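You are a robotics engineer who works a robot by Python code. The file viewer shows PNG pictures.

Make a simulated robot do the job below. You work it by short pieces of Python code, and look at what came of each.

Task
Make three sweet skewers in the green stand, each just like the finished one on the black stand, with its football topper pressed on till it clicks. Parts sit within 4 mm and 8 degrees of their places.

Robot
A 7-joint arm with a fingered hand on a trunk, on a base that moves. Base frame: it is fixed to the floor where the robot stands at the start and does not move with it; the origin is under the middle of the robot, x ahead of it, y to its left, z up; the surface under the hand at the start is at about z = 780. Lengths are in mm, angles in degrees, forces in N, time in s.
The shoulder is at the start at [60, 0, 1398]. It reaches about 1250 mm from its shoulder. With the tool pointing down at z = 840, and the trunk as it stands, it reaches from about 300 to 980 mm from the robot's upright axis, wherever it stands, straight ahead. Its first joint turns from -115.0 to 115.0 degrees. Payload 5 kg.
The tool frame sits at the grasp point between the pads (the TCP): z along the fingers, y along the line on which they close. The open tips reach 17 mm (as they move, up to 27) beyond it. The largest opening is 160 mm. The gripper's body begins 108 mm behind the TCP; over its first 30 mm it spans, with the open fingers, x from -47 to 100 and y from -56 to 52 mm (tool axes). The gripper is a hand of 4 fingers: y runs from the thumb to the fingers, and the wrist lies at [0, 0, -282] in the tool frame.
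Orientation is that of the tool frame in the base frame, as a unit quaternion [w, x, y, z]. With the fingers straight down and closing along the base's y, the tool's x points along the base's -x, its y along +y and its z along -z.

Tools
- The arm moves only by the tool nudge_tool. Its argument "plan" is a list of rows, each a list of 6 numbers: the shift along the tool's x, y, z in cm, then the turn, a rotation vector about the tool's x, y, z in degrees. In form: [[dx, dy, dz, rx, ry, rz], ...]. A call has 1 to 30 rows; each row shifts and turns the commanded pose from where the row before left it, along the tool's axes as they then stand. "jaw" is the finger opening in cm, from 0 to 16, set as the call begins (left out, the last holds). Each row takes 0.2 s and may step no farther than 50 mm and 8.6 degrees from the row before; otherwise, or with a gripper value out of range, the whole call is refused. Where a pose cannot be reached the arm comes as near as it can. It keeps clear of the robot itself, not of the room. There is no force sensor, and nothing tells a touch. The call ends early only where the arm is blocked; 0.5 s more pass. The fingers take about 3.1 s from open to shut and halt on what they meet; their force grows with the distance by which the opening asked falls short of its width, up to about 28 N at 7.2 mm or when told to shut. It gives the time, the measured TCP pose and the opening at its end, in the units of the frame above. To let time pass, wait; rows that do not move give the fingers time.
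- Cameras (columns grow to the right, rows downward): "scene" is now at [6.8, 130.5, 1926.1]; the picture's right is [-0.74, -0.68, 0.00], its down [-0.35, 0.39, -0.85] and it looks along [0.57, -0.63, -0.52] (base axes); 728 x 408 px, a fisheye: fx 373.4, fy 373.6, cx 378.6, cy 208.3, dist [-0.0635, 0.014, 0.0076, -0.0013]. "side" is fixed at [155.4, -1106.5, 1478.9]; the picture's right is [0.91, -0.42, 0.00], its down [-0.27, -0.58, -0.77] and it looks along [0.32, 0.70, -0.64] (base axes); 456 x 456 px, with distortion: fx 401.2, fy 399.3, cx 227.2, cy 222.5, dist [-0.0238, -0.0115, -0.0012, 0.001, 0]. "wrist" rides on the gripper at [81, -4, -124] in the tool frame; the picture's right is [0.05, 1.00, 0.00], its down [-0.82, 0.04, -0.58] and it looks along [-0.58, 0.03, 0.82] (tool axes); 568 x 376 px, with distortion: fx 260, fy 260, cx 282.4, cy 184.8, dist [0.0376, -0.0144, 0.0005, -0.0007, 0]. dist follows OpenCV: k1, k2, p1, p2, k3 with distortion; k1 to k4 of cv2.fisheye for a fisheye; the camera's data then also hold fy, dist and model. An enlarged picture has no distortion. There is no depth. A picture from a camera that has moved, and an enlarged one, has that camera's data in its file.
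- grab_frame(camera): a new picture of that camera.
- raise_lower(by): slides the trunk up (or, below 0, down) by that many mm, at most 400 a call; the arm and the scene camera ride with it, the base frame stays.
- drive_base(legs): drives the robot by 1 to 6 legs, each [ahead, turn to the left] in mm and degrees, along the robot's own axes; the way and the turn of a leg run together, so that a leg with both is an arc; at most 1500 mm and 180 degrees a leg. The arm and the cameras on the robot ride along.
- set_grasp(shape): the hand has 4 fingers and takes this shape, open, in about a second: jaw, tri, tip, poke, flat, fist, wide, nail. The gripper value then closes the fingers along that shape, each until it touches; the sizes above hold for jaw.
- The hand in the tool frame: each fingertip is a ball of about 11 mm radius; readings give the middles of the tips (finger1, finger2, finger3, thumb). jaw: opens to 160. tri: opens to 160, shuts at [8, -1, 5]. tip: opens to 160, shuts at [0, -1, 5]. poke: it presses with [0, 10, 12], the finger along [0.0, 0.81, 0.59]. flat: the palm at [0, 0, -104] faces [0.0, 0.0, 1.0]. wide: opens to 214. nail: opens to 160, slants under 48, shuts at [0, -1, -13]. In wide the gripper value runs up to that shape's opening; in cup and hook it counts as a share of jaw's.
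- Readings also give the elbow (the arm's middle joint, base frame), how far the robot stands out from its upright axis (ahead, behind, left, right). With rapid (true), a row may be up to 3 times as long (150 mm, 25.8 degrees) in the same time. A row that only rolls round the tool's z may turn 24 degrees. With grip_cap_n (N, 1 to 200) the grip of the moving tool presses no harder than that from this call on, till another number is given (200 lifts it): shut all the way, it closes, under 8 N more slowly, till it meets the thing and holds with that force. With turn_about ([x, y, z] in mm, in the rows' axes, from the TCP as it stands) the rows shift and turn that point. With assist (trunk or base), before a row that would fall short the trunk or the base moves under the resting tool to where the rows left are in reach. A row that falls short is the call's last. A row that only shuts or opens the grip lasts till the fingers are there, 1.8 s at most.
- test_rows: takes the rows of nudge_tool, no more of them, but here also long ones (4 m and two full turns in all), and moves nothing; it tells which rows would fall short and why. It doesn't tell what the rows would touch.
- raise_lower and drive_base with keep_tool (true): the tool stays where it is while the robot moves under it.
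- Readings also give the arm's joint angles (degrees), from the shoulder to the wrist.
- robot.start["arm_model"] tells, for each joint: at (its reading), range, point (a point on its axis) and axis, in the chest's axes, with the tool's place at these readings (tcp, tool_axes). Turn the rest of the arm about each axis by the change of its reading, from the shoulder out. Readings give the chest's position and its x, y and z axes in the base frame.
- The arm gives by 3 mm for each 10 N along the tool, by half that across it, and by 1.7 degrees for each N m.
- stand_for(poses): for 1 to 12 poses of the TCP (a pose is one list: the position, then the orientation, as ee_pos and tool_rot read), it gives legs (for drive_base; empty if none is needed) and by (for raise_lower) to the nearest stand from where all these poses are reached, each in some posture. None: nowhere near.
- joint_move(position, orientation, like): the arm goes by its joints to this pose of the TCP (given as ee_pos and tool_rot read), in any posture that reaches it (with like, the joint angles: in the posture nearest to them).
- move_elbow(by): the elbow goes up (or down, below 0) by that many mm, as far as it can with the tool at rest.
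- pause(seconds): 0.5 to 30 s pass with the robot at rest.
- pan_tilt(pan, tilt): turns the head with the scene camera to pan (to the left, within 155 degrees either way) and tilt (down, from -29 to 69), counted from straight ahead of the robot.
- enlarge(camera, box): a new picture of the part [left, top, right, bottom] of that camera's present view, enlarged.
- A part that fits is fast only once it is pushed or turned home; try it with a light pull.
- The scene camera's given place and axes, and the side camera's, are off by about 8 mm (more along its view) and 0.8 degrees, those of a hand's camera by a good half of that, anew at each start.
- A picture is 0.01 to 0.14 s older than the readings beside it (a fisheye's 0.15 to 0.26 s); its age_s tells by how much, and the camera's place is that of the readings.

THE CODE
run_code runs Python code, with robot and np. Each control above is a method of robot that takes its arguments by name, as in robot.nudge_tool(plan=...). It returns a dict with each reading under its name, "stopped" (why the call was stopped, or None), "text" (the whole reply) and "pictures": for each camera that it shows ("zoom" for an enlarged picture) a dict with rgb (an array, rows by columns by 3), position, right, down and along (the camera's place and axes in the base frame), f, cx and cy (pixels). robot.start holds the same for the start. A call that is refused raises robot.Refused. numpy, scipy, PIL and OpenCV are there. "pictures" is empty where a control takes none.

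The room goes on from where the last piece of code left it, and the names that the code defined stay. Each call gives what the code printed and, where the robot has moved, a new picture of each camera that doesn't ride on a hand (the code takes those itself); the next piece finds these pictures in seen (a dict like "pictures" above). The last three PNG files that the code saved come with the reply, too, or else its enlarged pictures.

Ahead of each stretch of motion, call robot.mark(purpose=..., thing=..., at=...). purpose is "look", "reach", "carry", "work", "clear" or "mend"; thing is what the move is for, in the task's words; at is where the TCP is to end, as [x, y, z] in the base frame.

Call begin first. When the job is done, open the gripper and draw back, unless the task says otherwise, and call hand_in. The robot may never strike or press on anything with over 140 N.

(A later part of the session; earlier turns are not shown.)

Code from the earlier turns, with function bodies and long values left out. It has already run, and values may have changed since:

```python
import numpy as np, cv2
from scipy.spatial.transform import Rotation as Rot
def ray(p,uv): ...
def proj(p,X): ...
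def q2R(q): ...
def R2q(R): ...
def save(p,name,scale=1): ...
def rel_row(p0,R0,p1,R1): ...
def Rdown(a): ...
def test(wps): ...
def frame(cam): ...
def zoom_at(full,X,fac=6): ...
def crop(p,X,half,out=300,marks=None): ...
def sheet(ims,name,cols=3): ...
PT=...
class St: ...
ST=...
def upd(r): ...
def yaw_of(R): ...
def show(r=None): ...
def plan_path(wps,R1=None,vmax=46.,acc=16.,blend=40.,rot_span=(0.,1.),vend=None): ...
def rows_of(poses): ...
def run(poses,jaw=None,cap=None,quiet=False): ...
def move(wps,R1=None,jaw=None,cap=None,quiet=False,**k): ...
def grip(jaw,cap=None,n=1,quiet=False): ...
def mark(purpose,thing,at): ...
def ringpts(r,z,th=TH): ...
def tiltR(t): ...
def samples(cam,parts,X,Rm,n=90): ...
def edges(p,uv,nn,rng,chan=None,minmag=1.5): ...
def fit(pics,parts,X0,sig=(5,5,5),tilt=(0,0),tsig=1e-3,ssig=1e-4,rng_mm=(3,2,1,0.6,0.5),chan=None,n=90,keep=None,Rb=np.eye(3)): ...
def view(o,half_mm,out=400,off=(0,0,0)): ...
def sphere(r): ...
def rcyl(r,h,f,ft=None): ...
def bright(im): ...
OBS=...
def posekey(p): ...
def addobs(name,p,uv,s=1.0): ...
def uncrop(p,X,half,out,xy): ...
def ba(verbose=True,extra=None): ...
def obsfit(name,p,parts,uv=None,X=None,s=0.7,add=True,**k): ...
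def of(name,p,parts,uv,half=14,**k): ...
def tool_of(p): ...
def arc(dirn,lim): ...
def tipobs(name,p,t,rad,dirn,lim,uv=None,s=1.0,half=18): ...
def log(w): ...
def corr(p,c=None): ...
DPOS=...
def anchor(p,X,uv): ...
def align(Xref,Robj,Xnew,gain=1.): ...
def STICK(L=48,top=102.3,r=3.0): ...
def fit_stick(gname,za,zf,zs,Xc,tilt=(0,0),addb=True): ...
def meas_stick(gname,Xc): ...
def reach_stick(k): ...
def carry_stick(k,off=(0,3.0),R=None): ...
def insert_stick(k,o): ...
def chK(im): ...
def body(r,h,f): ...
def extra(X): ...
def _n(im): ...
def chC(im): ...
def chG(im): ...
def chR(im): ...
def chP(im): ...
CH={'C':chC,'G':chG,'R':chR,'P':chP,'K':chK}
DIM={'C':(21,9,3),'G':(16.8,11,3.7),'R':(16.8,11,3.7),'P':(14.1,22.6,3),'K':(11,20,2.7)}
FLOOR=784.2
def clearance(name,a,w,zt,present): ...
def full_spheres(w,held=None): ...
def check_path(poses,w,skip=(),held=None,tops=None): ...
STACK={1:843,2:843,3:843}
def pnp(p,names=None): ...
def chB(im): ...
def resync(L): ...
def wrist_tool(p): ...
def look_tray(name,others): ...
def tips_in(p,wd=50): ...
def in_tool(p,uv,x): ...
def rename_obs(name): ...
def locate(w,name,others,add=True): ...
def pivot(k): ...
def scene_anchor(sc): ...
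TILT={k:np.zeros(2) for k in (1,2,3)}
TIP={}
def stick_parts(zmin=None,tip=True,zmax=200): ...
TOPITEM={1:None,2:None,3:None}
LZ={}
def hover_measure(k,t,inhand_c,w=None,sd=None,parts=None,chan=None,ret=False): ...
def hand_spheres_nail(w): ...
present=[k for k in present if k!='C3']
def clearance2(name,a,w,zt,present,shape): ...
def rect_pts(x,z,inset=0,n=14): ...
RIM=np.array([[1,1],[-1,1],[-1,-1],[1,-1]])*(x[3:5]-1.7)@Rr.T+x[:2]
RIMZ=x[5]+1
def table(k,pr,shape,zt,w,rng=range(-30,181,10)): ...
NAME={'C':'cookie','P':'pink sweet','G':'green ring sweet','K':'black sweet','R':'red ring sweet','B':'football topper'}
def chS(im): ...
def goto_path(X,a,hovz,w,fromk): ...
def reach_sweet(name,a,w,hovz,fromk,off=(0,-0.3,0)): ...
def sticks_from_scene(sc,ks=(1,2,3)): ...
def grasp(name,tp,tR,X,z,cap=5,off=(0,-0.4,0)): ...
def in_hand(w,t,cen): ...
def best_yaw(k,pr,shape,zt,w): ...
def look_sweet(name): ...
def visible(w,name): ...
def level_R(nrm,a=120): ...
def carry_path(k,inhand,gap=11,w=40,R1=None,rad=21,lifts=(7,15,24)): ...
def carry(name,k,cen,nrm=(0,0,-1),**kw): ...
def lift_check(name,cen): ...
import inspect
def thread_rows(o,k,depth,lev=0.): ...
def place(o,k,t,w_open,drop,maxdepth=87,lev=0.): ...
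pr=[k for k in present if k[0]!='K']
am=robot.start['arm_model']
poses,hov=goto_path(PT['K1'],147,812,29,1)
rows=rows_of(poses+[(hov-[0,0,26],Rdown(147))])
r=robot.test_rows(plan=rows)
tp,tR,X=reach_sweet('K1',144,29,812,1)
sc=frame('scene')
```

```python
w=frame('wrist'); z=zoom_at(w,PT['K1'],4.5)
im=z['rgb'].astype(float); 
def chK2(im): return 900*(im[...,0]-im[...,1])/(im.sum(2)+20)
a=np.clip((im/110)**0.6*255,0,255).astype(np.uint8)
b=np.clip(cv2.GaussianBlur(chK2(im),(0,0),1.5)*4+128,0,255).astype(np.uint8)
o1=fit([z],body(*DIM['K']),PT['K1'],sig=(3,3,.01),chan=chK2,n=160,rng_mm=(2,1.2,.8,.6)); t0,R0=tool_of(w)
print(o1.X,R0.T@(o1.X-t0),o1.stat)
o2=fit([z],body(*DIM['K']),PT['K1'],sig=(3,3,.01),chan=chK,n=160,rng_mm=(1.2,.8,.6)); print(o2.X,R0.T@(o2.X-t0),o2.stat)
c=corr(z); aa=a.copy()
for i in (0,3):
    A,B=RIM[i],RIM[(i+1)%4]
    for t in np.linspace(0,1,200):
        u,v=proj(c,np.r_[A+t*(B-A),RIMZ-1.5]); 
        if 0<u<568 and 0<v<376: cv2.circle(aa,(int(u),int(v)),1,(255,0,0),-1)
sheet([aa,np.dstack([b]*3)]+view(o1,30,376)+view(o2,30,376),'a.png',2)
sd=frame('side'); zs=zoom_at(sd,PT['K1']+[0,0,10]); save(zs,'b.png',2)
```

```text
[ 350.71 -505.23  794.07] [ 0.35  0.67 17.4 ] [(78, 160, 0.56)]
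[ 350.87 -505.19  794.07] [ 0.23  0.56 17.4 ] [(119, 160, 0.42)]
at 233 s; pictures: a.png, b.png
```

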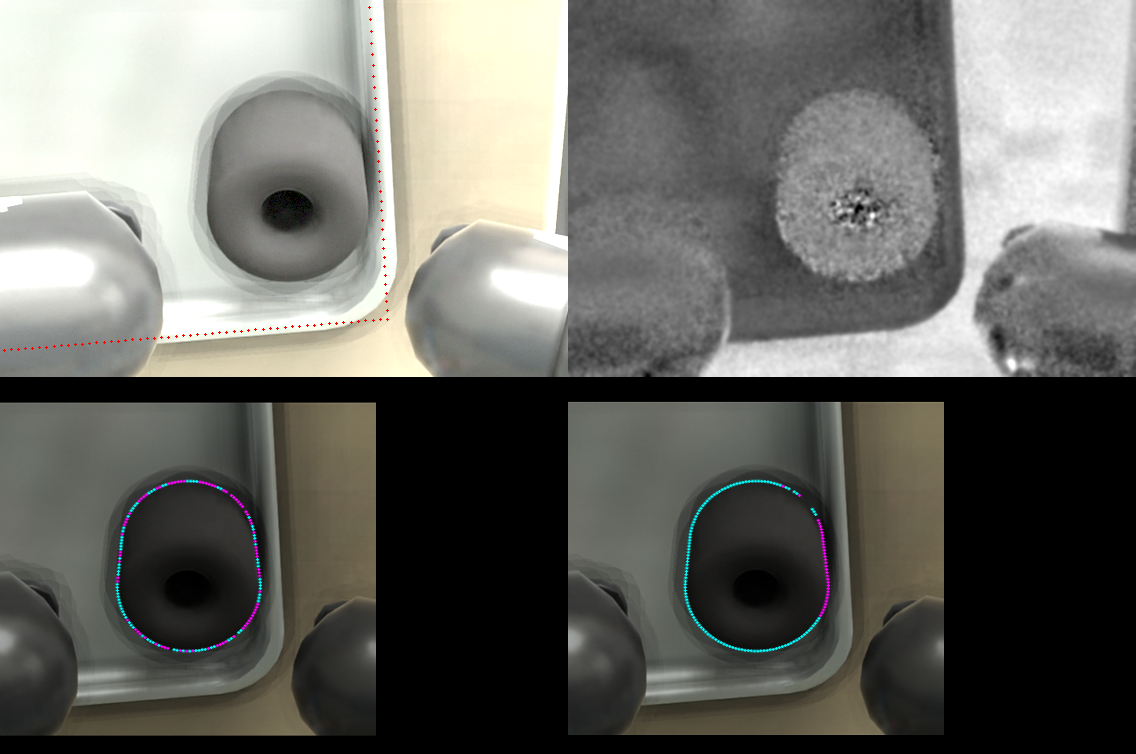

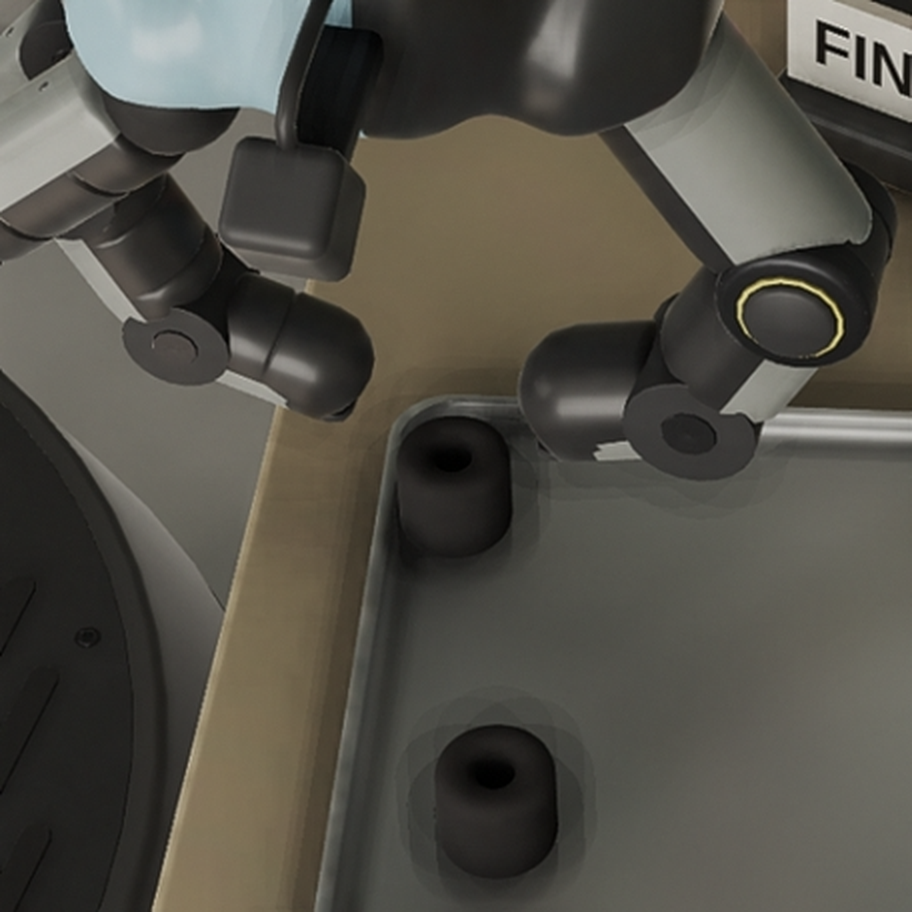

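```python
def locate(w,name,others,add=True):
    ims=[]; kk=name[0]=='K'
    for k in others:
        z=zoom_at(w,PT[k],4); o=obsfit(k,z,body(*DIM[k[0]]),chan=CH[k[0]],rng_mm=(3,2,1,.6) if k[0]!='K' else (1.6,1,.6),s=1.2); ims+=view(o,30,380)
    tp,tR=pnp(w)
    z=zoom_at(w,PT[name],3.2); o=obsfit(name,z,body(*DIM[name[0]]),chan=CH[name[0]],rng_mm=(1.8,1.2,.8,.6) if kk else (5,3,2,1,.6),add=False); ims+=view(o,30,380)
    t0,R0=tool_of(w); c=corr(z); d=tR@R0.T@ray(c,proj(c,o.X)); o0=tp+tR@R0.T@(c['position']-t0)
    X=o0+d*(PT[name][2]-o0[2])/d[2]
    print('true-cmd',tp-ST.cp,'rot',np.degrees(Rot.from_matrix(tR@ST.cR.T).as_rotvec()),name,X,'moved',X-PT[name],'in tool',tR.T@(X-tp),'scale %.3f'%o.scale)
    save(z,'a.png',2); sheet(ims,'b.png',4)
    return tp,tR,X
def grasp(name,tp,tR,X,z,cap=5,off=(0,-0.4,0),lean=0.):
    want=np.r_[(X-tR@np.array(off,float))[:2],z]; d=want-tp; tgt=ST.cp+d
    mark('reach',NAME[name[0]],tgt); H_=-d[2]
    fr=(0.3,0.62,0.87,1) if H_<22 else (0.2,0.5,0.75,0.92,1)
    run([(ST.cp+[d[0]*min(1,f*2),d[1]*min(1,f*2),d[2]*f],ST.cR@Rot.from_rotvec([np.radians(lean)*min(1,f*2),0,0]).as_matrix()) for f in fr])
    grip(0,cap=cap)
    wp=frame('wrist'); n0=len(OBS); r=locate(wp,name,visible(wp,name)); del OBS[n0:]
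    return r
X=tp+tR@np.array([0.28,0.6,17.5]); print(X,tp)
tp,tR,X=grasp('K1',tp,tR,X,789.3,off=(0,-0.7,0),lean=-2.2)
save(zoom_at(frame('side'),PT['K1']+[0,0,10]),'c.png',2)
```

```text
[ 351.48 -505.27  794.15] [ 352.2  -505.41  811.65]
t 234.7 ee [ 349.6 -504.9  788.9] err [-0.38 -0.57 -0.75] rot err [ 0.18 -0.13  0.25] yaw 144.3 w 29.2 stop None
   tips [[30.6, 124.3, -14.8], [0.3, 25.7, -12.4], [-30.9, 118.8, -9.6], [0.6, -27.2, -14.1]] j [34.7, 69.8, 8.3, 117.5, -120.8, 10.3, -94.1] chest [120.5, -43.7, 1396.7]
t 236.0 ee [ 349.6 -504.8  789.1] err [-0.38 -0.47 -0.55] rot err [ 0.03 -0.34  0.25] yaw 144.3 w 18.1 stop None
   tips [[29.5, 115.3, -7.2], [0.0, 17.7, -11.8], [-30.0, 110.6, -2.1], [-0.7, -22.4, -15.0]] j [34.8, 69.8, 8.3, 117.6, -120.9, 10.4, -94.1] chest [120.8, -43.4, 1396.7]
true-cmd [ 0.68 -0.7  -0.63] rot [ 0.1  -0.12  0.35] K1 [ 351.91 -505.34  794.07] moved [ 0.4  -0.29  0.  ] in tool [-0.49 -1.01 -5.1 ] scale 0.952
at 236 s; pictures: scene, side, a.png, b.png, c.png
```

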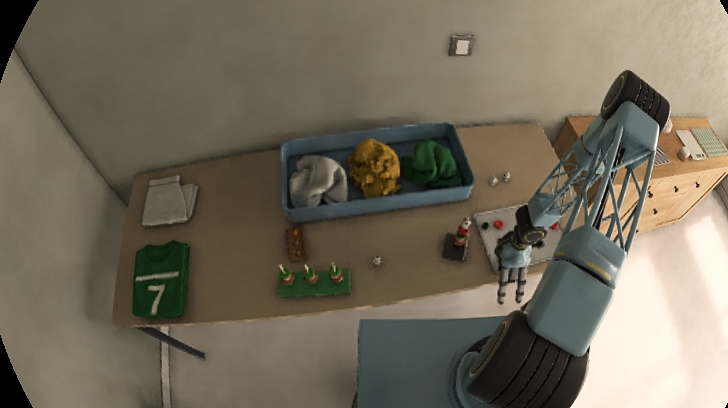

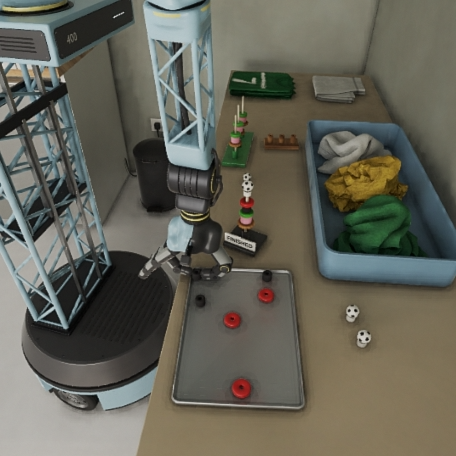

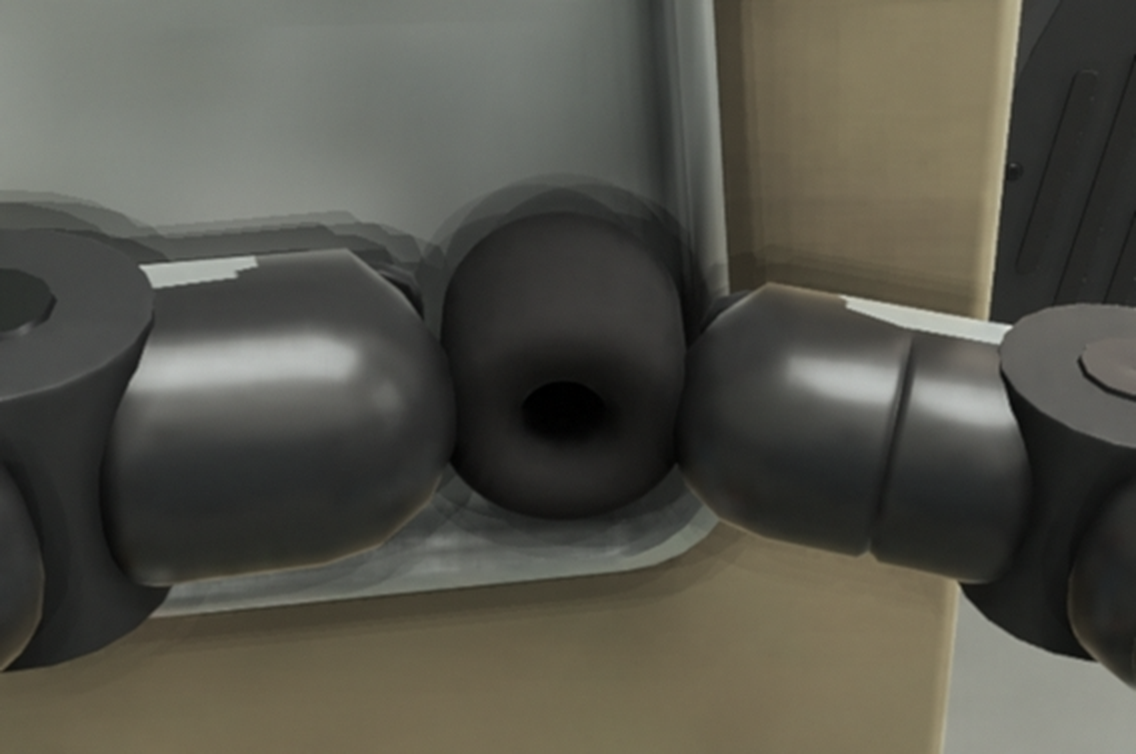

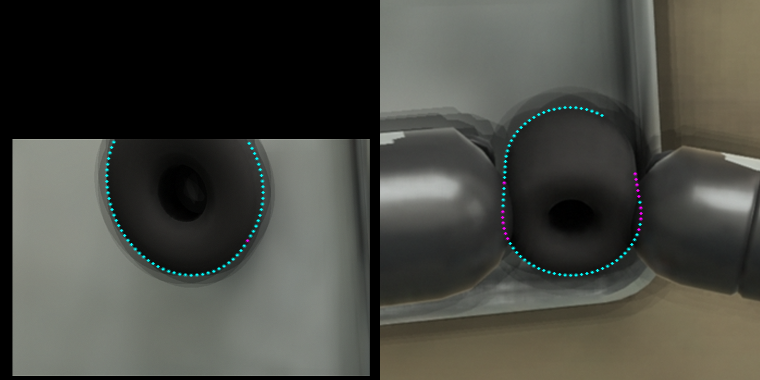

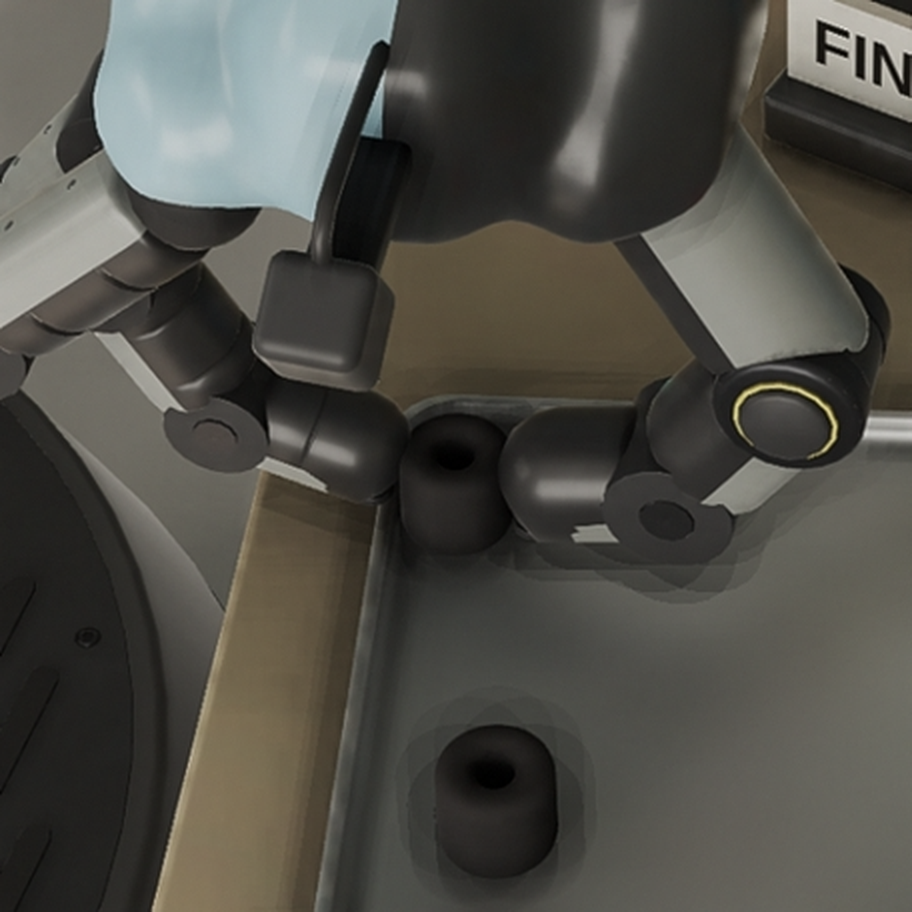

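```python
def lift_check(name,cen):
    t=name[0]; mark('carry',NAME[t],ST.cp+[0,0,24])
    run([(ST.cp+[0,0,z],ST.cR) for z in (7,15,24)])
    w=frame('wrist'); tp_,tR_=tool_of(w); X0=tp_+tR_@(np.array(cen)+[0,0,1 if t in 'GR' else 0]); z=zoom_at(w,X0,3.2)
    o=fit([z],body(*DIM[t]),X0,sig=(3,3,1.0),tsig=12,chan=CH[t],n=200,rng_mm=(3,2,1,.7) if t!='K' else (1.8,1.2,.8,.6))
    c=tR_.T@(o.X-tp_); n=tR_.T@o.R[:,2]; print('in hand',c,'normal',n,o.stat); sheet(view(o,30,600)+[zoom_at(frame('side'),X0)['rgb']],'b.png'); return c,n
cen0=tR.T@(X-tp)
cen,nrm=lift_check('K1',cen0)
```

```text
t 237.2 ee [ 351.1 -504.8  814.2] err [ 1.12 -0.47  0.55] rot err [ 0.03 -0.34  0.25] yaw 144.3 w 17.9 stop None
   tips [[30.4, 101.6, 2.1], [0.0, 17.7, -11.8], [-30.4, 108.2, -1.6], [0.1, -21.3, -14.7]] j [33.5, 66.7, 7.2, 119.6, -119.5, 8.7, -94.3] chest [121.0, -43.7, 1396.7]
in hand [-1.44 -0.68 -3.6 ] normal [-0.08  0.03 -1.  ] [(136, 200, 0.4)]
at 237 s; pictures: scene, side, b.png
```

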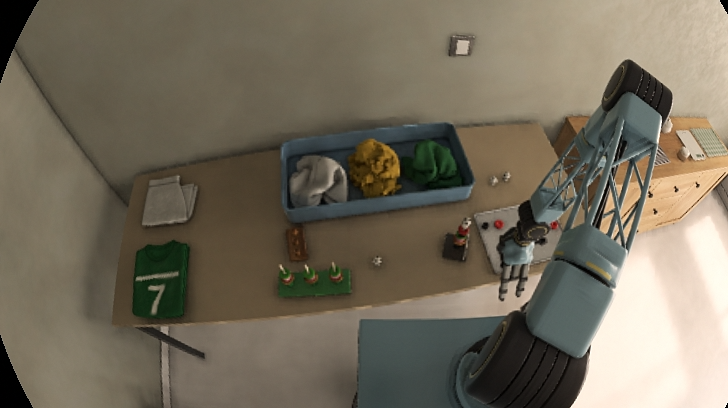

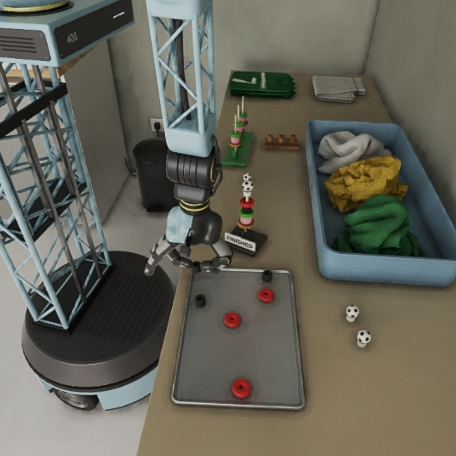

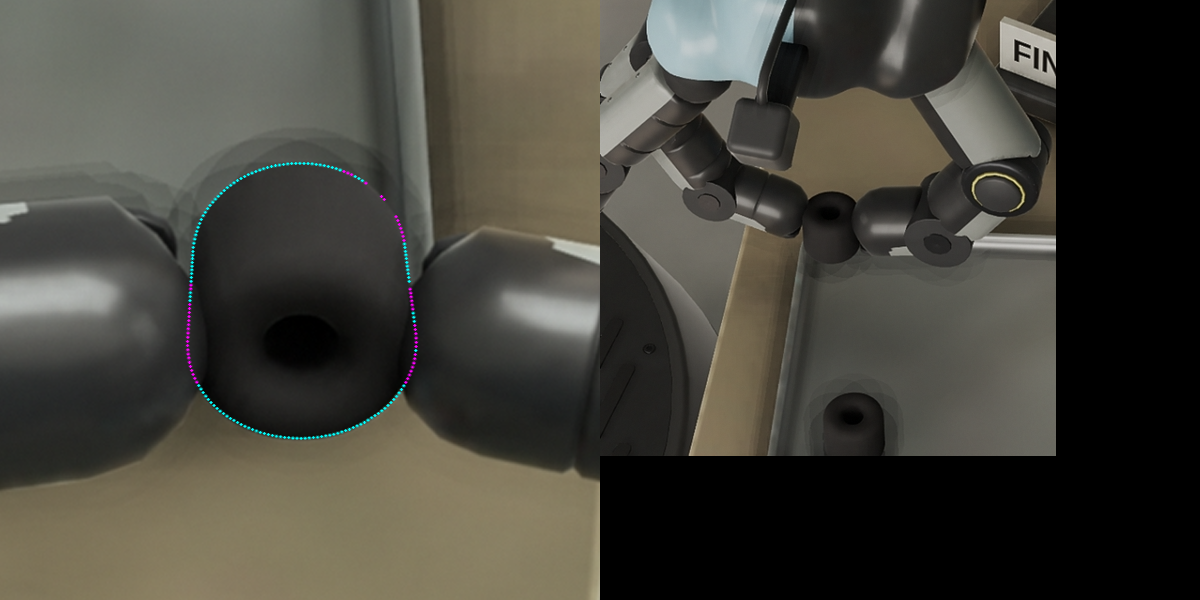

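```python
from PIL import Image
A=np.array(Image.open('a.png').convert('RGB'))
w=frame('wrist'); tp_,tR_=tool_of(w); X0=tp_+tR_@cen0; z=zoom_at(w,X0,3.2)
B=cv2.resize(z['rgb'],None,fx=2,fy=2,interpolation=cv2.INTER_CUBIC)
# register on the thumb
g=lambda I: cv2.cvtColor(I,cv2.COLOR_RGB2GRAY).astype(np.float32)
def shift(A,B,box):
    x0,y0,x1,y1=box; T=g(A)[y0:y1,x0:x1]; r=cv2.matchTemplate(g(B)[y0-40:y1+40,x0-40:x1+40],T,cv2.TM_CCOEFF_NORMED); _,m,_,l=cv2.minMaxLoc(r); return l[0]-40,l[1]-40,round(m,2)
print('thumb',shift(A,B,(130,260,400,460)),'finger',shift(A,B,(740,300,1000,480)),'hole',shift(A,B,(500,350,630,470)))
gam=lambda I: np.clip((I/110.)**0.6*255,0,255).astype(np.uint8)
sheet([gam(A[150:600,330:830]),gam(B[150:600,330:830])],'c.png',2)
zs=zoom_at(frame('side'),X0)
o=fit([z,zs],body(*DIM['K']),X0,sig=(3,3,3),tsig=12,chan=chK,n=200,rng_mm=(1.8,1.2,.8,.6)); print(tR_.T@(o.X-tp_),tR_.T@o.R[:,2],o.tilt,o.stat)
sheet(view(o,30,500),'b.png')
```

```text
thumb (12, 12, 0.99) finger (6, 12, 0.96) hole (9, 12, 0.99)
[-1.98 -0.68 -2.81] [-0.11  0.03 -0.99] [3.94 4.82] [(141, 200, 0.51), (112, 200, 0.61)]
at 237 s; pictures: c.png, b.png
```

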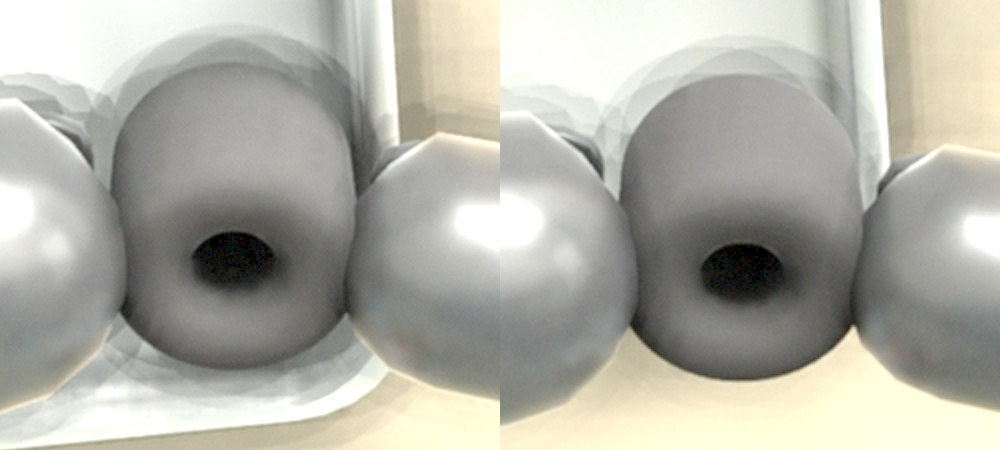

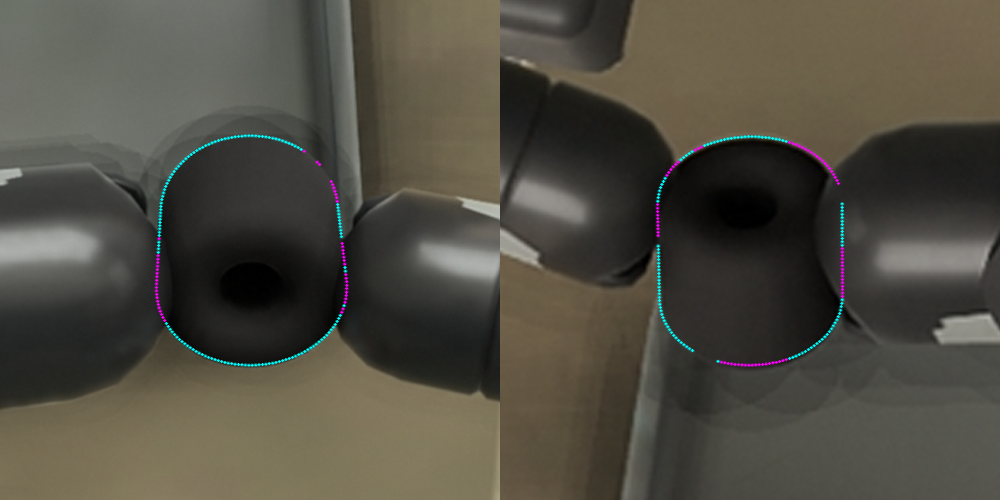

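```python
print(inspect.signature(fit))
res=[]
n_up=tR_@(tR.T@np.array([0,0,1.])); 
for r_ in (10.5,10.65,10.8,11):
  for h_ in (19.5,20,20.5,21):
    for f_ in (2.2,2.8,3.4):
        X0=tp_+tR_@np.array([-0.5,-0.9,4.8-h_/2])
        o=fit([z],body(r_,h_,f_),X0,sig=(3,3,.01),chan=chK,n=200,rng_mm=(1.5,1,.7,.6))
        res.append((o.stat[0][2],o.stat[0][0],r_,h_,f_,tR_.T@(o.X-tp_)))
for r in sorted(res,key=lambda r:r[0]/r[1])[:10]: print(r)
```

```text
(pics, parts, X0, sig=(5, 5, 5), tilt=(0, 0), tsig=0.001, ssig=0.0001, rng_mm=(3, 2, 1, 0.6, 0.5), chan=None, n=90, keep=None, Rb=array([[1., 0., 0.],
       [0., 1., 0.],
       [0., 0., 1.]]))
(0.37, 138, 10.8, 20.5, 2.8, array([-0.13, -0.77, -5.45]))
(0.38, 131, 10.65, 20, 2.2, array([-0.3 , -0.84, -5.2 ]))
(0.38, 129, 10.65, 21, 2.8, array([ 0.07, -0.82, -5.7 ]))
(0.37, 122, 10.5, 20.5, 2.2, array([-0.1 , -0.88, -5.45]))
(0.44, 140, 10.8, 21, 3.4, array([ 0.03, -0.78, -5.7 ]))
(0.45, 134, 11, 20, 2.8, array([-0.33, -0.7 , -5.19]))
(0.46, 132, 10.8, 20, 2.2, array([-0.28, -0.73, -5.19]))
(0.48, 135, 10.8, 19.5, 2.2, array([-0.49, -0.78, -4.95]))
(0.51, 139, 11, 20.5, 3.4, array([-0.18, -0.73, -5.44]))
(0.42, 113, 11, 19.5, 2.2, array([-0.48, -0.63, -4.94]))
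at 237 s; pictures: none, as the robot has not moved
```

```python
DIM['K']=(10.8,20.3,2.7)
def hover_measure(k,t,inhand_c,w=None,sd=None,parts=None,chan=None,ret=False):
    w=w or frame('wrist'); sd=sd or frame('side'); DPOS.pop(posekey(w),None)
    tp_,tR_=tool_of(w); X0=tp_+tR_@np.array(inhand_c,float)
    zs=zoom_at(sd,TIP[k]-[0,0,25]); zmin=None if STACK[k]<844 else STACK[k]-pivot(k)[2]+4
    zlow=np.r_[PT['g%d'%k][:2],STACK[k]+18]; za=zoom_at(w,zlow,3.5); zb=zoom_at(w,X0,3.2); ST.last=(w,zs,za,zb)
    s=fit([zs,ST.zc],[stick_parts(zmin=zmin),stick_parts(zmin=zmin,tip=False)],pivot(k),sig=(.4,.4,.3),tilt=TILT[k],tsig=2,chan=bright,n=160,rng_mm=(3,2,1.2,.8,.6))
    tip=s.X+s.R@[0,0,137.9]; print('stick tilt',s.tilt,'tip',tip,'vs head',tip-TIP[k],s.stat)
    zvis=X0[2]-pivot(k)[2]-62
    a=fit([za],stick_parts(zmin=zmin,tip=False,zmax=max(zvis,(zmin or 0)+12)),s.X,sig=(3,3 ,.001),tilt=s.tilt,chan=bright,n=200,rng_mm=(3.5,2.5,1.5,1,.6,.4))
    sh=s.X-a.X; ims=view(a,30,400,(0,0,STACK[k]+15-s.X[2]))
    if zmin is not None:
        tt=TOPITEM[k]; Xi=s.X+s.R@[0,0,LZ[tt]-s.X[2]]
        i1=fit([ST.zc],body(*DIM[tt]),Xi,sig=(2,2,.001),tilt=s.tilt,chan=CH[tt],rng_mm=(2,1.2,.8,.6))
        i2=fit([za],body(*DIM[tt]),i1.X,sig=(3,3,.001),tilt=s.tilt,chan=CH[tt],rng_mm=(3.5,2.5,1.5,1,.6),n=160)
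        s2=i1.X-i2.X; print('top item off axis',i1.X-Xi,i1.stat,i2.stat,'shift by item',tR_.T@s2,'by shaft',tR_.T@sh)
        ex=tR_[:,0]; sh=sh-ex*(sh@ex)+ex*(s2@ex); sh[2]=0; ims=view(i2,30,400)+ims
    DPOS[posekey(w)]=sh; print('wrist shift',sh,a.stat)
    X0=X0+sh; pa=parts or body(*DIM[t]); ch=chan or CH[t]
    if t=='K':
        o=fit([zb],pa,X0,sig=(3,3,.3),chan=ch,n=160,rng_mm=(1.8,1.2,.8))
        o=fit([zb,zs],pa,o.X,sig=(2,2,1),tsig=1,chan=ch,n=160,rng_mm=(2,1.3,1,.7))
    else:
        o=fit([zb],pa,X0,sig=(3,3,1),chan=ch,n=160,rng_mm=(3,2,1))
        o=fit([zb,zs],pa,o.X,sig=(3,3,3),tsig=4,chan=ch,n=160,rng_mm=(2.5,1.5,1,.7))
    h=DIM[t][1]/2; o.low=o.X+o.R@[0,0,-h]; o.tip=tip; o.stick=s
    print('held',o.X,'in tool',tR_.T@(o.X-tp_-sh),'tilt',o.tilt,o.stat,'hole-tip',o.low-tip,' true-cmd',tp_+sh-ST.cp)
    sheet(view(o,30,400)+view(s,30,400,s.R@[0,0,130])[:1]+ims,'a.png',3)
    return o
nrm=tR.T@np.array([0,0,1.]); print(nrm)
o=carry('K1',3,np.array([-0.25,-0.8,-5.35]),nrm=nrm,lifts=())
```

```text
[-0.    0.04 -1.  ]
21 rows; lead 130 1008 {'sample': 30, 'bstand': 79, 'stick1': 52, 'stack1': 112, 'stick2': 52, 'stack2': 80}
t 241.9 ee [742.4  64.7 960.4] err [ 0.5   2.28 -0.97] rot err [-0.29 -0.04  0.38] yaw 120.4 w 17.6 stop None
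   tips [[30.4, 101.6, 2.1], [0.0, 17.7, -11.8], [-29.7, 109.2, -2.4], [0.1, -21.3, -14.7]] j [-71.1, 55.0, -22.5, 111.1, -127.3, -25.8, 27.9] chest [120.7, -42.1, 1397.7]
stick tilt [0.18 0.02] tip [742.31  62.86 944.59] vs head [-0.4   0.29 -0.34] [(93, 106, 0.32), (62, 62, 0.34)]
top item off axis [ 0.17 -0.43 -0.  ] [(82, 90, 0.57)] [(134, 160, 0.51)] shift by item [-0.6  -0.48 -0.02] by shaft [-0.73 -0.15 -0.  ]
wrist shift [0.59 0.17 0.  ] [(20, 20, 0.06)]
held [743.15  63.9  965.14] in tool [-1.06 -0.89 -4.14] tilt [3.71 1.32] [(125, 160, 0.39), (38, 160, 0.3)] hole-tip [ 0.19  0.81 10.42]  true-cmd [-0.18  1.85 -0.34]
at 242 s; pictures: scene, side, a.png
```

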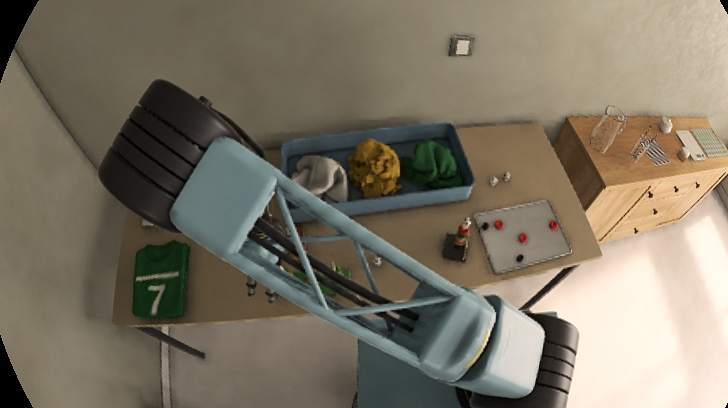

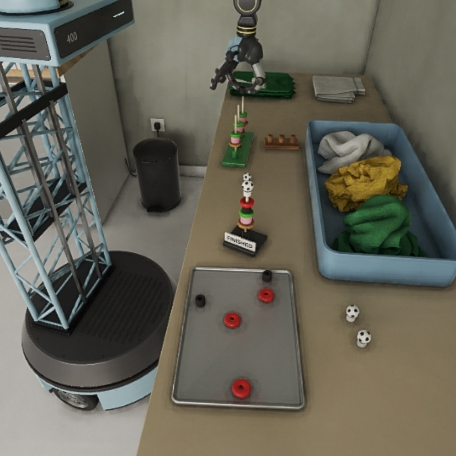

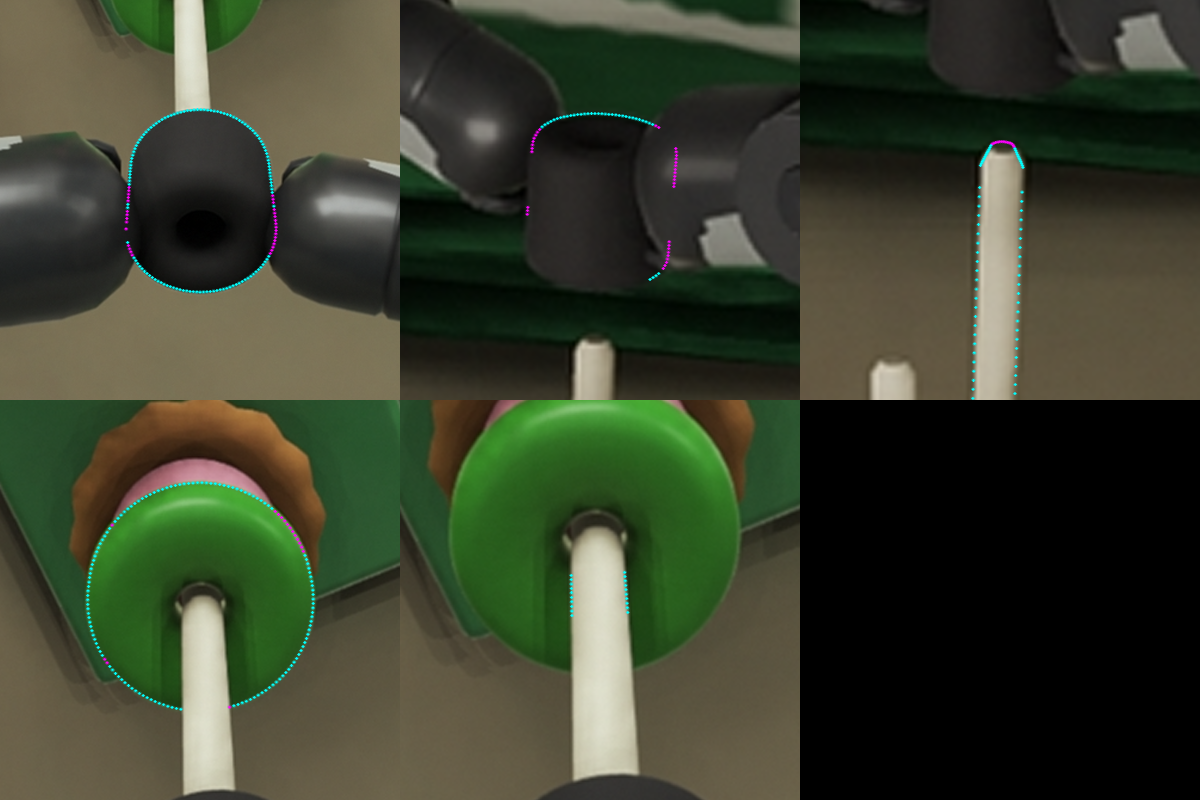

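```python
def chKg(im): return 300*(im[...,0]+im[...,2]-2*im[...,1])/(im.sum(2)+15)
def refitK(o,inhand):
    w,zs,za,zb=ST.last; sh=DPOS[posekey(w)]; tp_,tR_=tool_of(w); X0=tp_+tR_@np.array(inhand)
    DPOS.pop(posekey(w)); t0,_=tool_of(w); DPOS[posekey(w)]=sh
    X0=t0+sh+tR_@np.array(inhand)
    a=fit([zb],body(*DIM['K']),X0,sig=(3,3,.01),chan=chK,n=160,rng_mm=(1.5,1,.7))
    out=[]
    for ch in (chK,chKg):
        b=fit([zs],body(*DIM['K']),a.X,sig=(2,2,2),chan=ch,n=200,rng_mm=(2,1.3,1,.7)); c=corr(zs)
        print('wrist',a.X-X0,'hole-tip',a.X-[0,0,10.15]-o.tip,'side shift right/down',(b.X-a.X)@c['right'],(b.X-a.X)@c['down'],b.stat); out+=view(b,25,450)
    sheet(out,'b.png'); return a
a=refitK(o,[-0.25,-0.8,-5.35])
print([k for k in vars(ST)]); 
r=robot.grab_frame(camera='wrist'); print(r['text'][:900])
```

```text
wrist [-0.01 -0.1   0.  ] hole-tip [ 0.11  0.58 11.6 ] side shift right/down -1.4197891755955354 1.429702213520839 [(75, 200, 0.52)]
wrist [-0.01 -0.1   0.  ] hole-tip [ 0.11  0.58 11.6 ] side shift right/down -0.07366386525434024 1.5734898303105551 [(134, 200, 0.34)]
['r', 'p', 'R', 'cp', 'cR', 'zc', 'last']
taken
at 242 s; pictures: b.png
```

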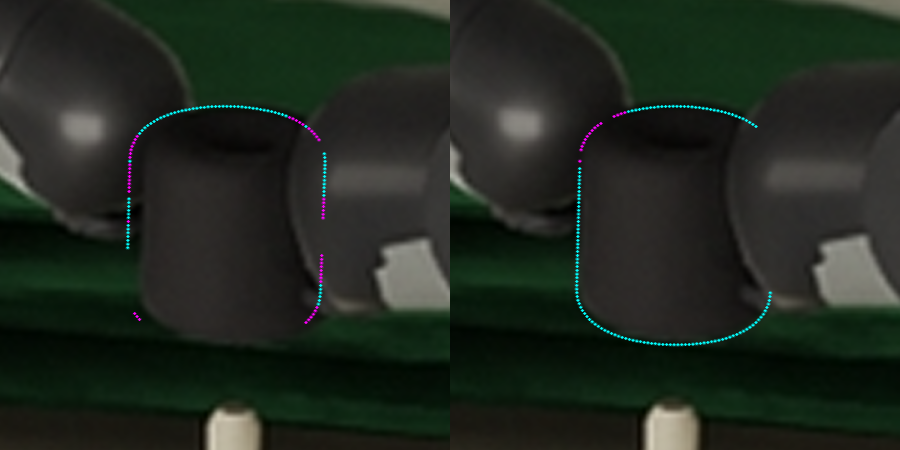

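```python
print({k:v for k,v in ST.r.items() if k not in ('pictures','text')})
def in_hand(w,t,cen):
    DPOS.pop(posekey(w),None); tp_,tR_=tool_of(w); X0=tp_+tR_@cen; z=zoom_at(w,X0,3.2)
    o=fit([z],body(*DIM[t]),X0,sig=(3,3,.01),chan=CH[t],n=160,rng_mm=(4,2.5,1.5,1,.7) if t!='K' else (2.2,1.5,1,.7)); return tR_.T@(o.X-tp_),z,o
o.low=o.tip+np.array([0.15,0.7,10.2]); o.R=np.eye(3)
place(o,3,'K',30,2.0)
```

```text
{'stopped': None, 't': 241.9, 'ee_pos': [742.4, 64.7, 960.4], 'tool_rot': [-0.004, -0.262, 0.965, 0.016], 'gripper_width': 17.6, 'shape': 'nail', 'fingertips': [[30.4, 101.6, 2.1], [0.0, 17.7, -11.8], [-29.7, 109.2, -2.4], [0.1, -21.3, -14.7]], 'joint angles': [-71.1, 55.0, -22.5, 111.1, -127.3, -25.8, 27.9], 'elbow': [544.8, 130.9, 1651.6], "joints allow a turn about the tool's z of": [160.0, -230.0], 'trunk travel left (down, up)': [-753.0, 237.0], 'robot x, y, heading': [116.5, -43.7, -39.7], 'stands out': [502.0, 310.0, 558.0, 350.0], 'chest position': [120.7, -42.1, 1397.7], 'chest axes': [[0.7713, -0.6365, 0.0001], [0.6365, 0.7713, -0.0003], [0.0001, 0.0003, 1.0]], 'head pan, tilt': [0.0, 57.9]}
t 243.8 ee [741.9  62.5 935.6] err [ 0.19  0.83 -2.57] rot err [-0.29 -0.04  0.38] yaw 120.4 w 17.6 stop None
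   tips [[30.4, 101.6, 2.1], [0.0, 17.7, -11.8], [-29.7, 109.2, -2.4], [0.1, -21.3, -14.7]] j [-69.7, 57.2, -20.8, 110.2, -125.7, -24.1, 26.2] chest [120.7, -42.2, 1397.7]
shift in hand [-0.01 -0.02 -0.  ]
t 245.5 ee [741.4  61.4 892.8] err [-0.17 -0.1  -0.98] rot err [-0.29 -0.04  0.38] yaw 120.4 w 17.6 stop None
   tips [[30.4, 101.6, 2.1], [0.0, 17.7, -11.8], [-29.7, 109.2, -2.4], [0.1, -21.3, -14.7]] j [-67.0, 61.4, -17.5, 108.0, -124.0, -20.9, 24.3] chest [121.0, -42.2, 1397.3]
t 247.0 ee [741.4  61.5 893. ] err [-0.17 -0.   -0.78] rot err [-0.29 -0.04  0.38] yaw 120.4 w 30.5 stop None
   tips [[29.8, 124.4, -13.3], [0.0, 25.1, -12.4], [-30.1, 118.9, -10.8], [0.2, -28.1, -14.1]] j [-67.0, 61.4, -17.4, 108.0, -124.0, -20.9, 24.2] chest [120.9, -42.2, 1397.4]
at 247 s; pictures: scene, side, a.png
```

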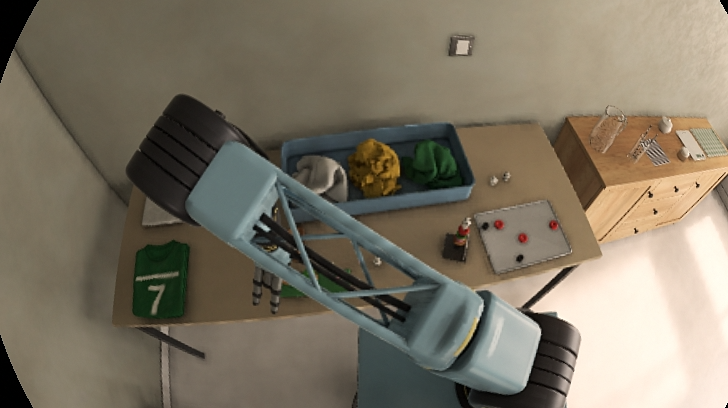

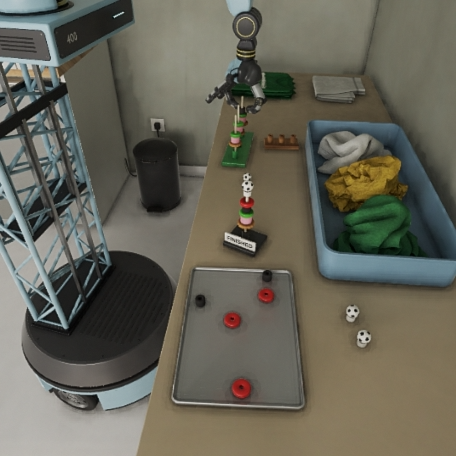

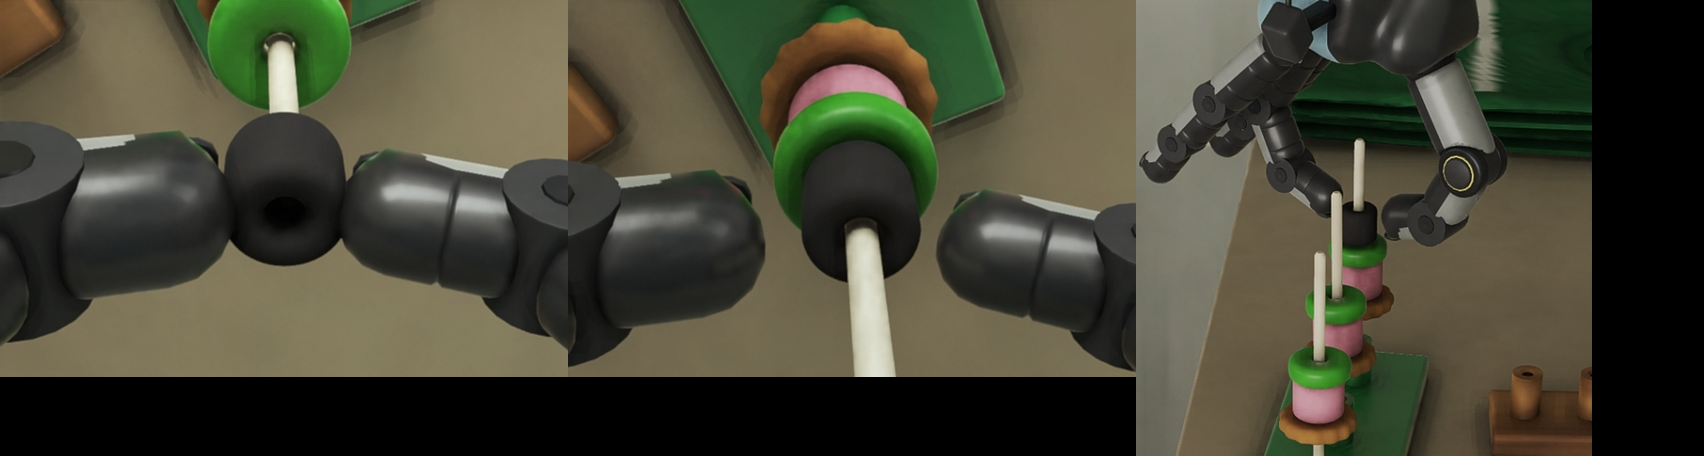

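```python
for w_ in (29,18): table('K2',present,'nail',787,w_,range(130,166,5))
poses,hov=goto_path(PT['K2'],145,812,29,3)
r=robot.test_rows(plan=rows_of(poses+[(hov-[0,0,26],Rdown(145))])); print(r['text'][:400])
if 'every row' in r['text']:
    tp,tR,X=reach_sweet('K2',145,30.5,812,3)
    sc=frame('scene'); keepT=(dict(TIP),dict(TILT),ST.zc); sheet(sticks_from_scene(sc),'c.png')
```

```text
K2 130:-2stand/5/-1 135:7stand/7/6 140:16stand/9/16 145:24stand/9/9 150:32stand/9/1 155:31R1/9/-5 160:23K3/9/-2 165:19K3/7/6
K2 130:-2stand/7/-1 135:7stand/8/6 140:16stand/10/16 145:24stand/11/9 150:30R1/11/1 155:29R1/11/-5 160:23K3/10/-2 165:19K3/8/6
23 rows; lead 90 1020 {'sample': 22, 'bstand': 28, 'stick1': 77, 'stack1': 102, 'stick2': 46, 'stack2': 36}
every row is in reach
fingertips at the last pose, as now bent (base frame): [[381.0, -529.0, 800.0], [479.0, -561.0, 798.0], [418.0, -482.0, 797.0], [522.0, -591.0, 801.0]]
23 rows; lead 90 1020 {'sample': 22, 'bstand': 28, 'stick1': 77, 'stack1': 102, 'stick2': 47, 'stack2': 36}
t 252.1 ee [ 498.4 -575.9  812.3] err [ 0.52 -1.01  0.3 ] rot err [-0.11  0.2   0.28] yaw 145.3 w 29.7 stop None
   tips [[29.5, 124.3, -15.2], [0.0, 25.1, -12.4], [-30.0, 124.4, -15.1], [0.3, -28.2, -14.4]] j [9.4, 68.8, -8.3, 102.6, -139.0, -11.6, -57.6] chest [120.6, -42.6, 1397.4]
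others ['R1']
true-cmd [ 1.44 -0.45 -0.16] rot [0.05 0.31 0.24] K2 [ 498.09 -575.16  794.08] moved [-0.04 -0.09  0.  ] in tool [ 0.5   1.03 17.76] scale 1.024
stick 1 tilt [-0.33  0.48] tip [657.25 -60.53 944.88] [(89, 111, 0.48)]
stick 2 tilt [-1.11  1.42] tip [697.24   3.91 944.87] [(100, 111, 0.33)]
stick 3 tilt [-0.59  0.14] tip [740.48  62.8  944.93] [(77, 84, 0.34)]
at 252 s; pictures: scene, side, a.png, b.png, c.png
```

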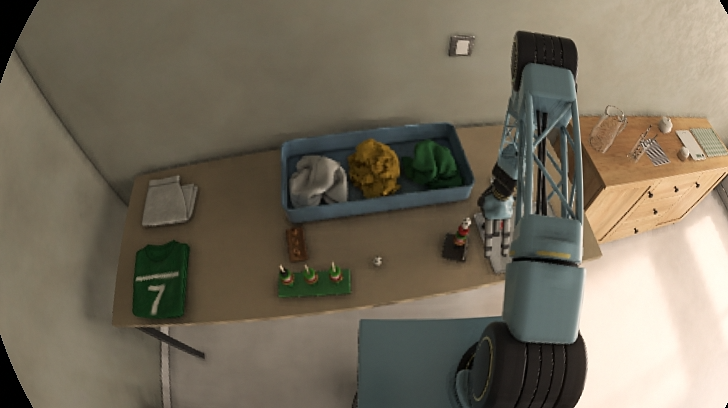

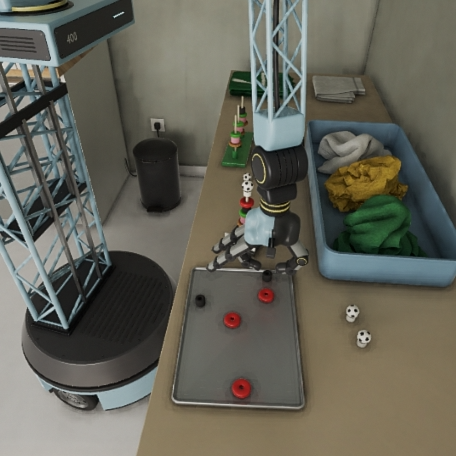

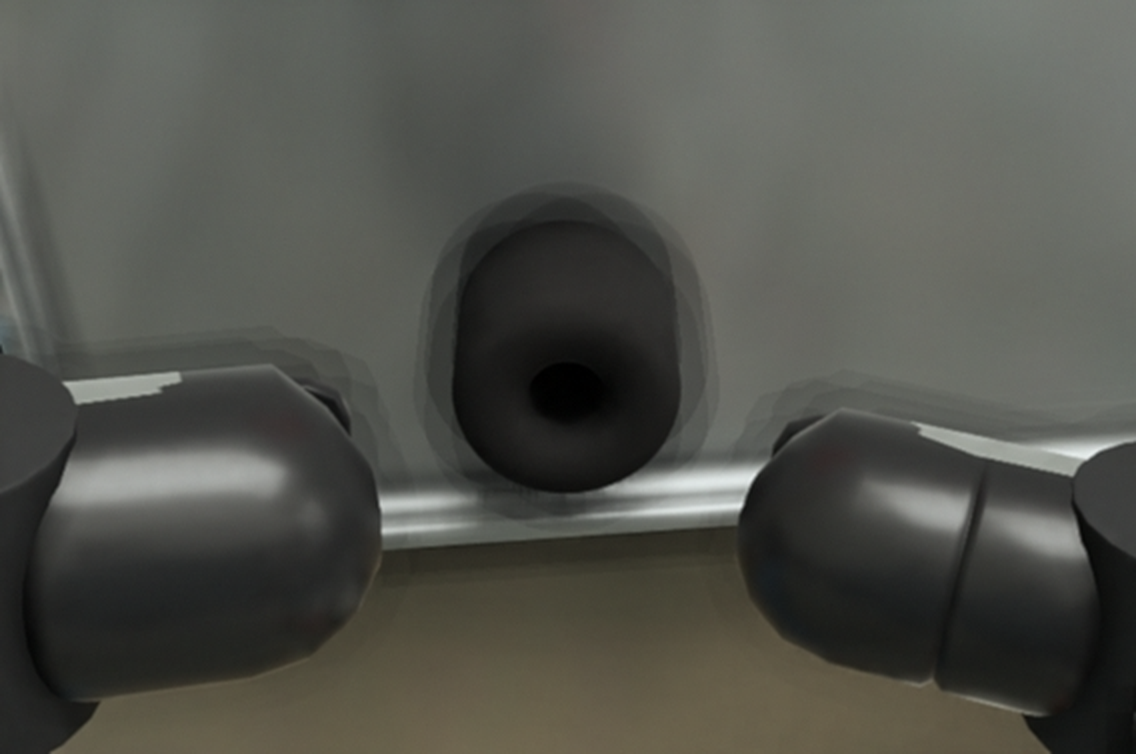

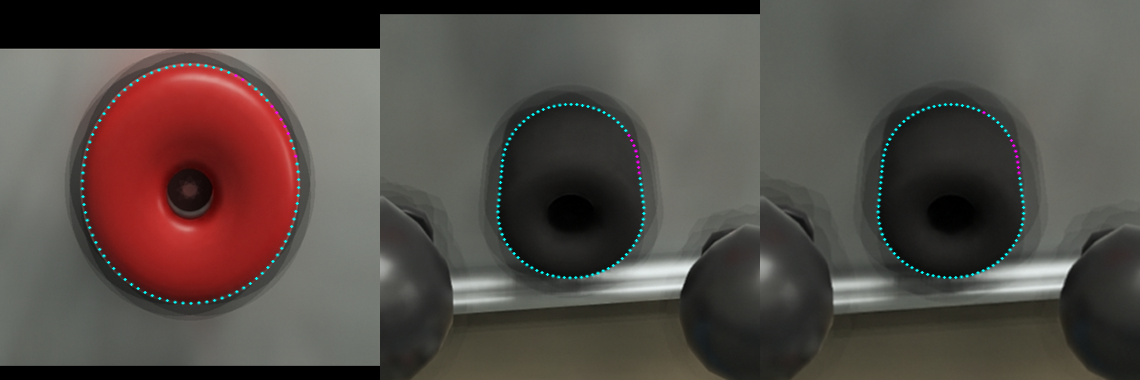

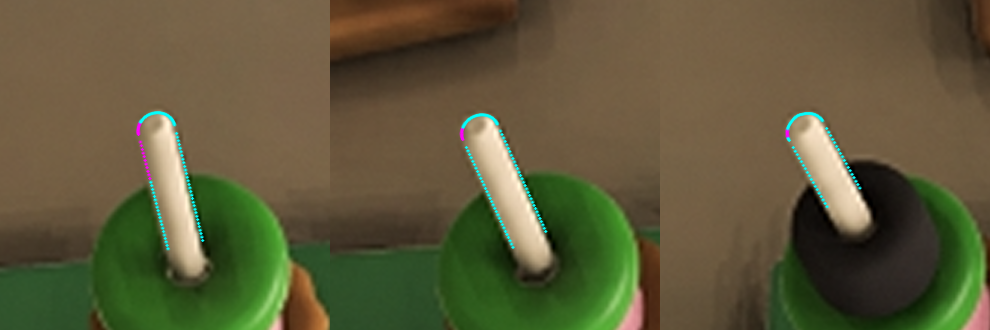

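```python
tp,tR,X=grasp('K2',tp,tR,X,787,off=(0,-0.6,0))
```

```text
t 253.4 ee [ 496.2 -574.2  787.7] err [0.04 0.16 0.54] rot err [-0.05  0.1   0.28] yaw 145.3 w 29.7 stop None
   tips [[29.5, 124.3, -15.2], [0.0, 25.1, -12.4], [-30.0, 124.4, -15.1], [0.3, -28.2, -14.4]] j [10.2, 71.4, -7.4, 100.9, -138.5, -10.4, -58.3] chest [120.9, -44.9, 1397.9]
t 254.7 ee [ 496.1 -574.   787.9] err [-0.06  0.36  0.74] rot err [-0.05  0.1   0.28] yaw 145.3 w 17.5 stop None
   tips [[30.1, 116.7, -8.0], [0.3, 18.0, -12.2], [-29.8, 116.9, -8.1], [-0.1, -22.6, -13.4]] j [10.2, 71.3, -7.4, 101.0, -138.5, -10.4, -58.3] chest [120.8, -44.8, 1397.9]
true-cmd [ 1.85  0.06 -0.77] rot [-0.15  0.16  0.28] K2 [ 498.15 -575.25  794.08] moved [ 0.02 -0.18  0.  ] in tool [ 0.72 -0.65 -7.68] scale 1.003
at 255 s; pictures: scene, side, a.png, b.png
```

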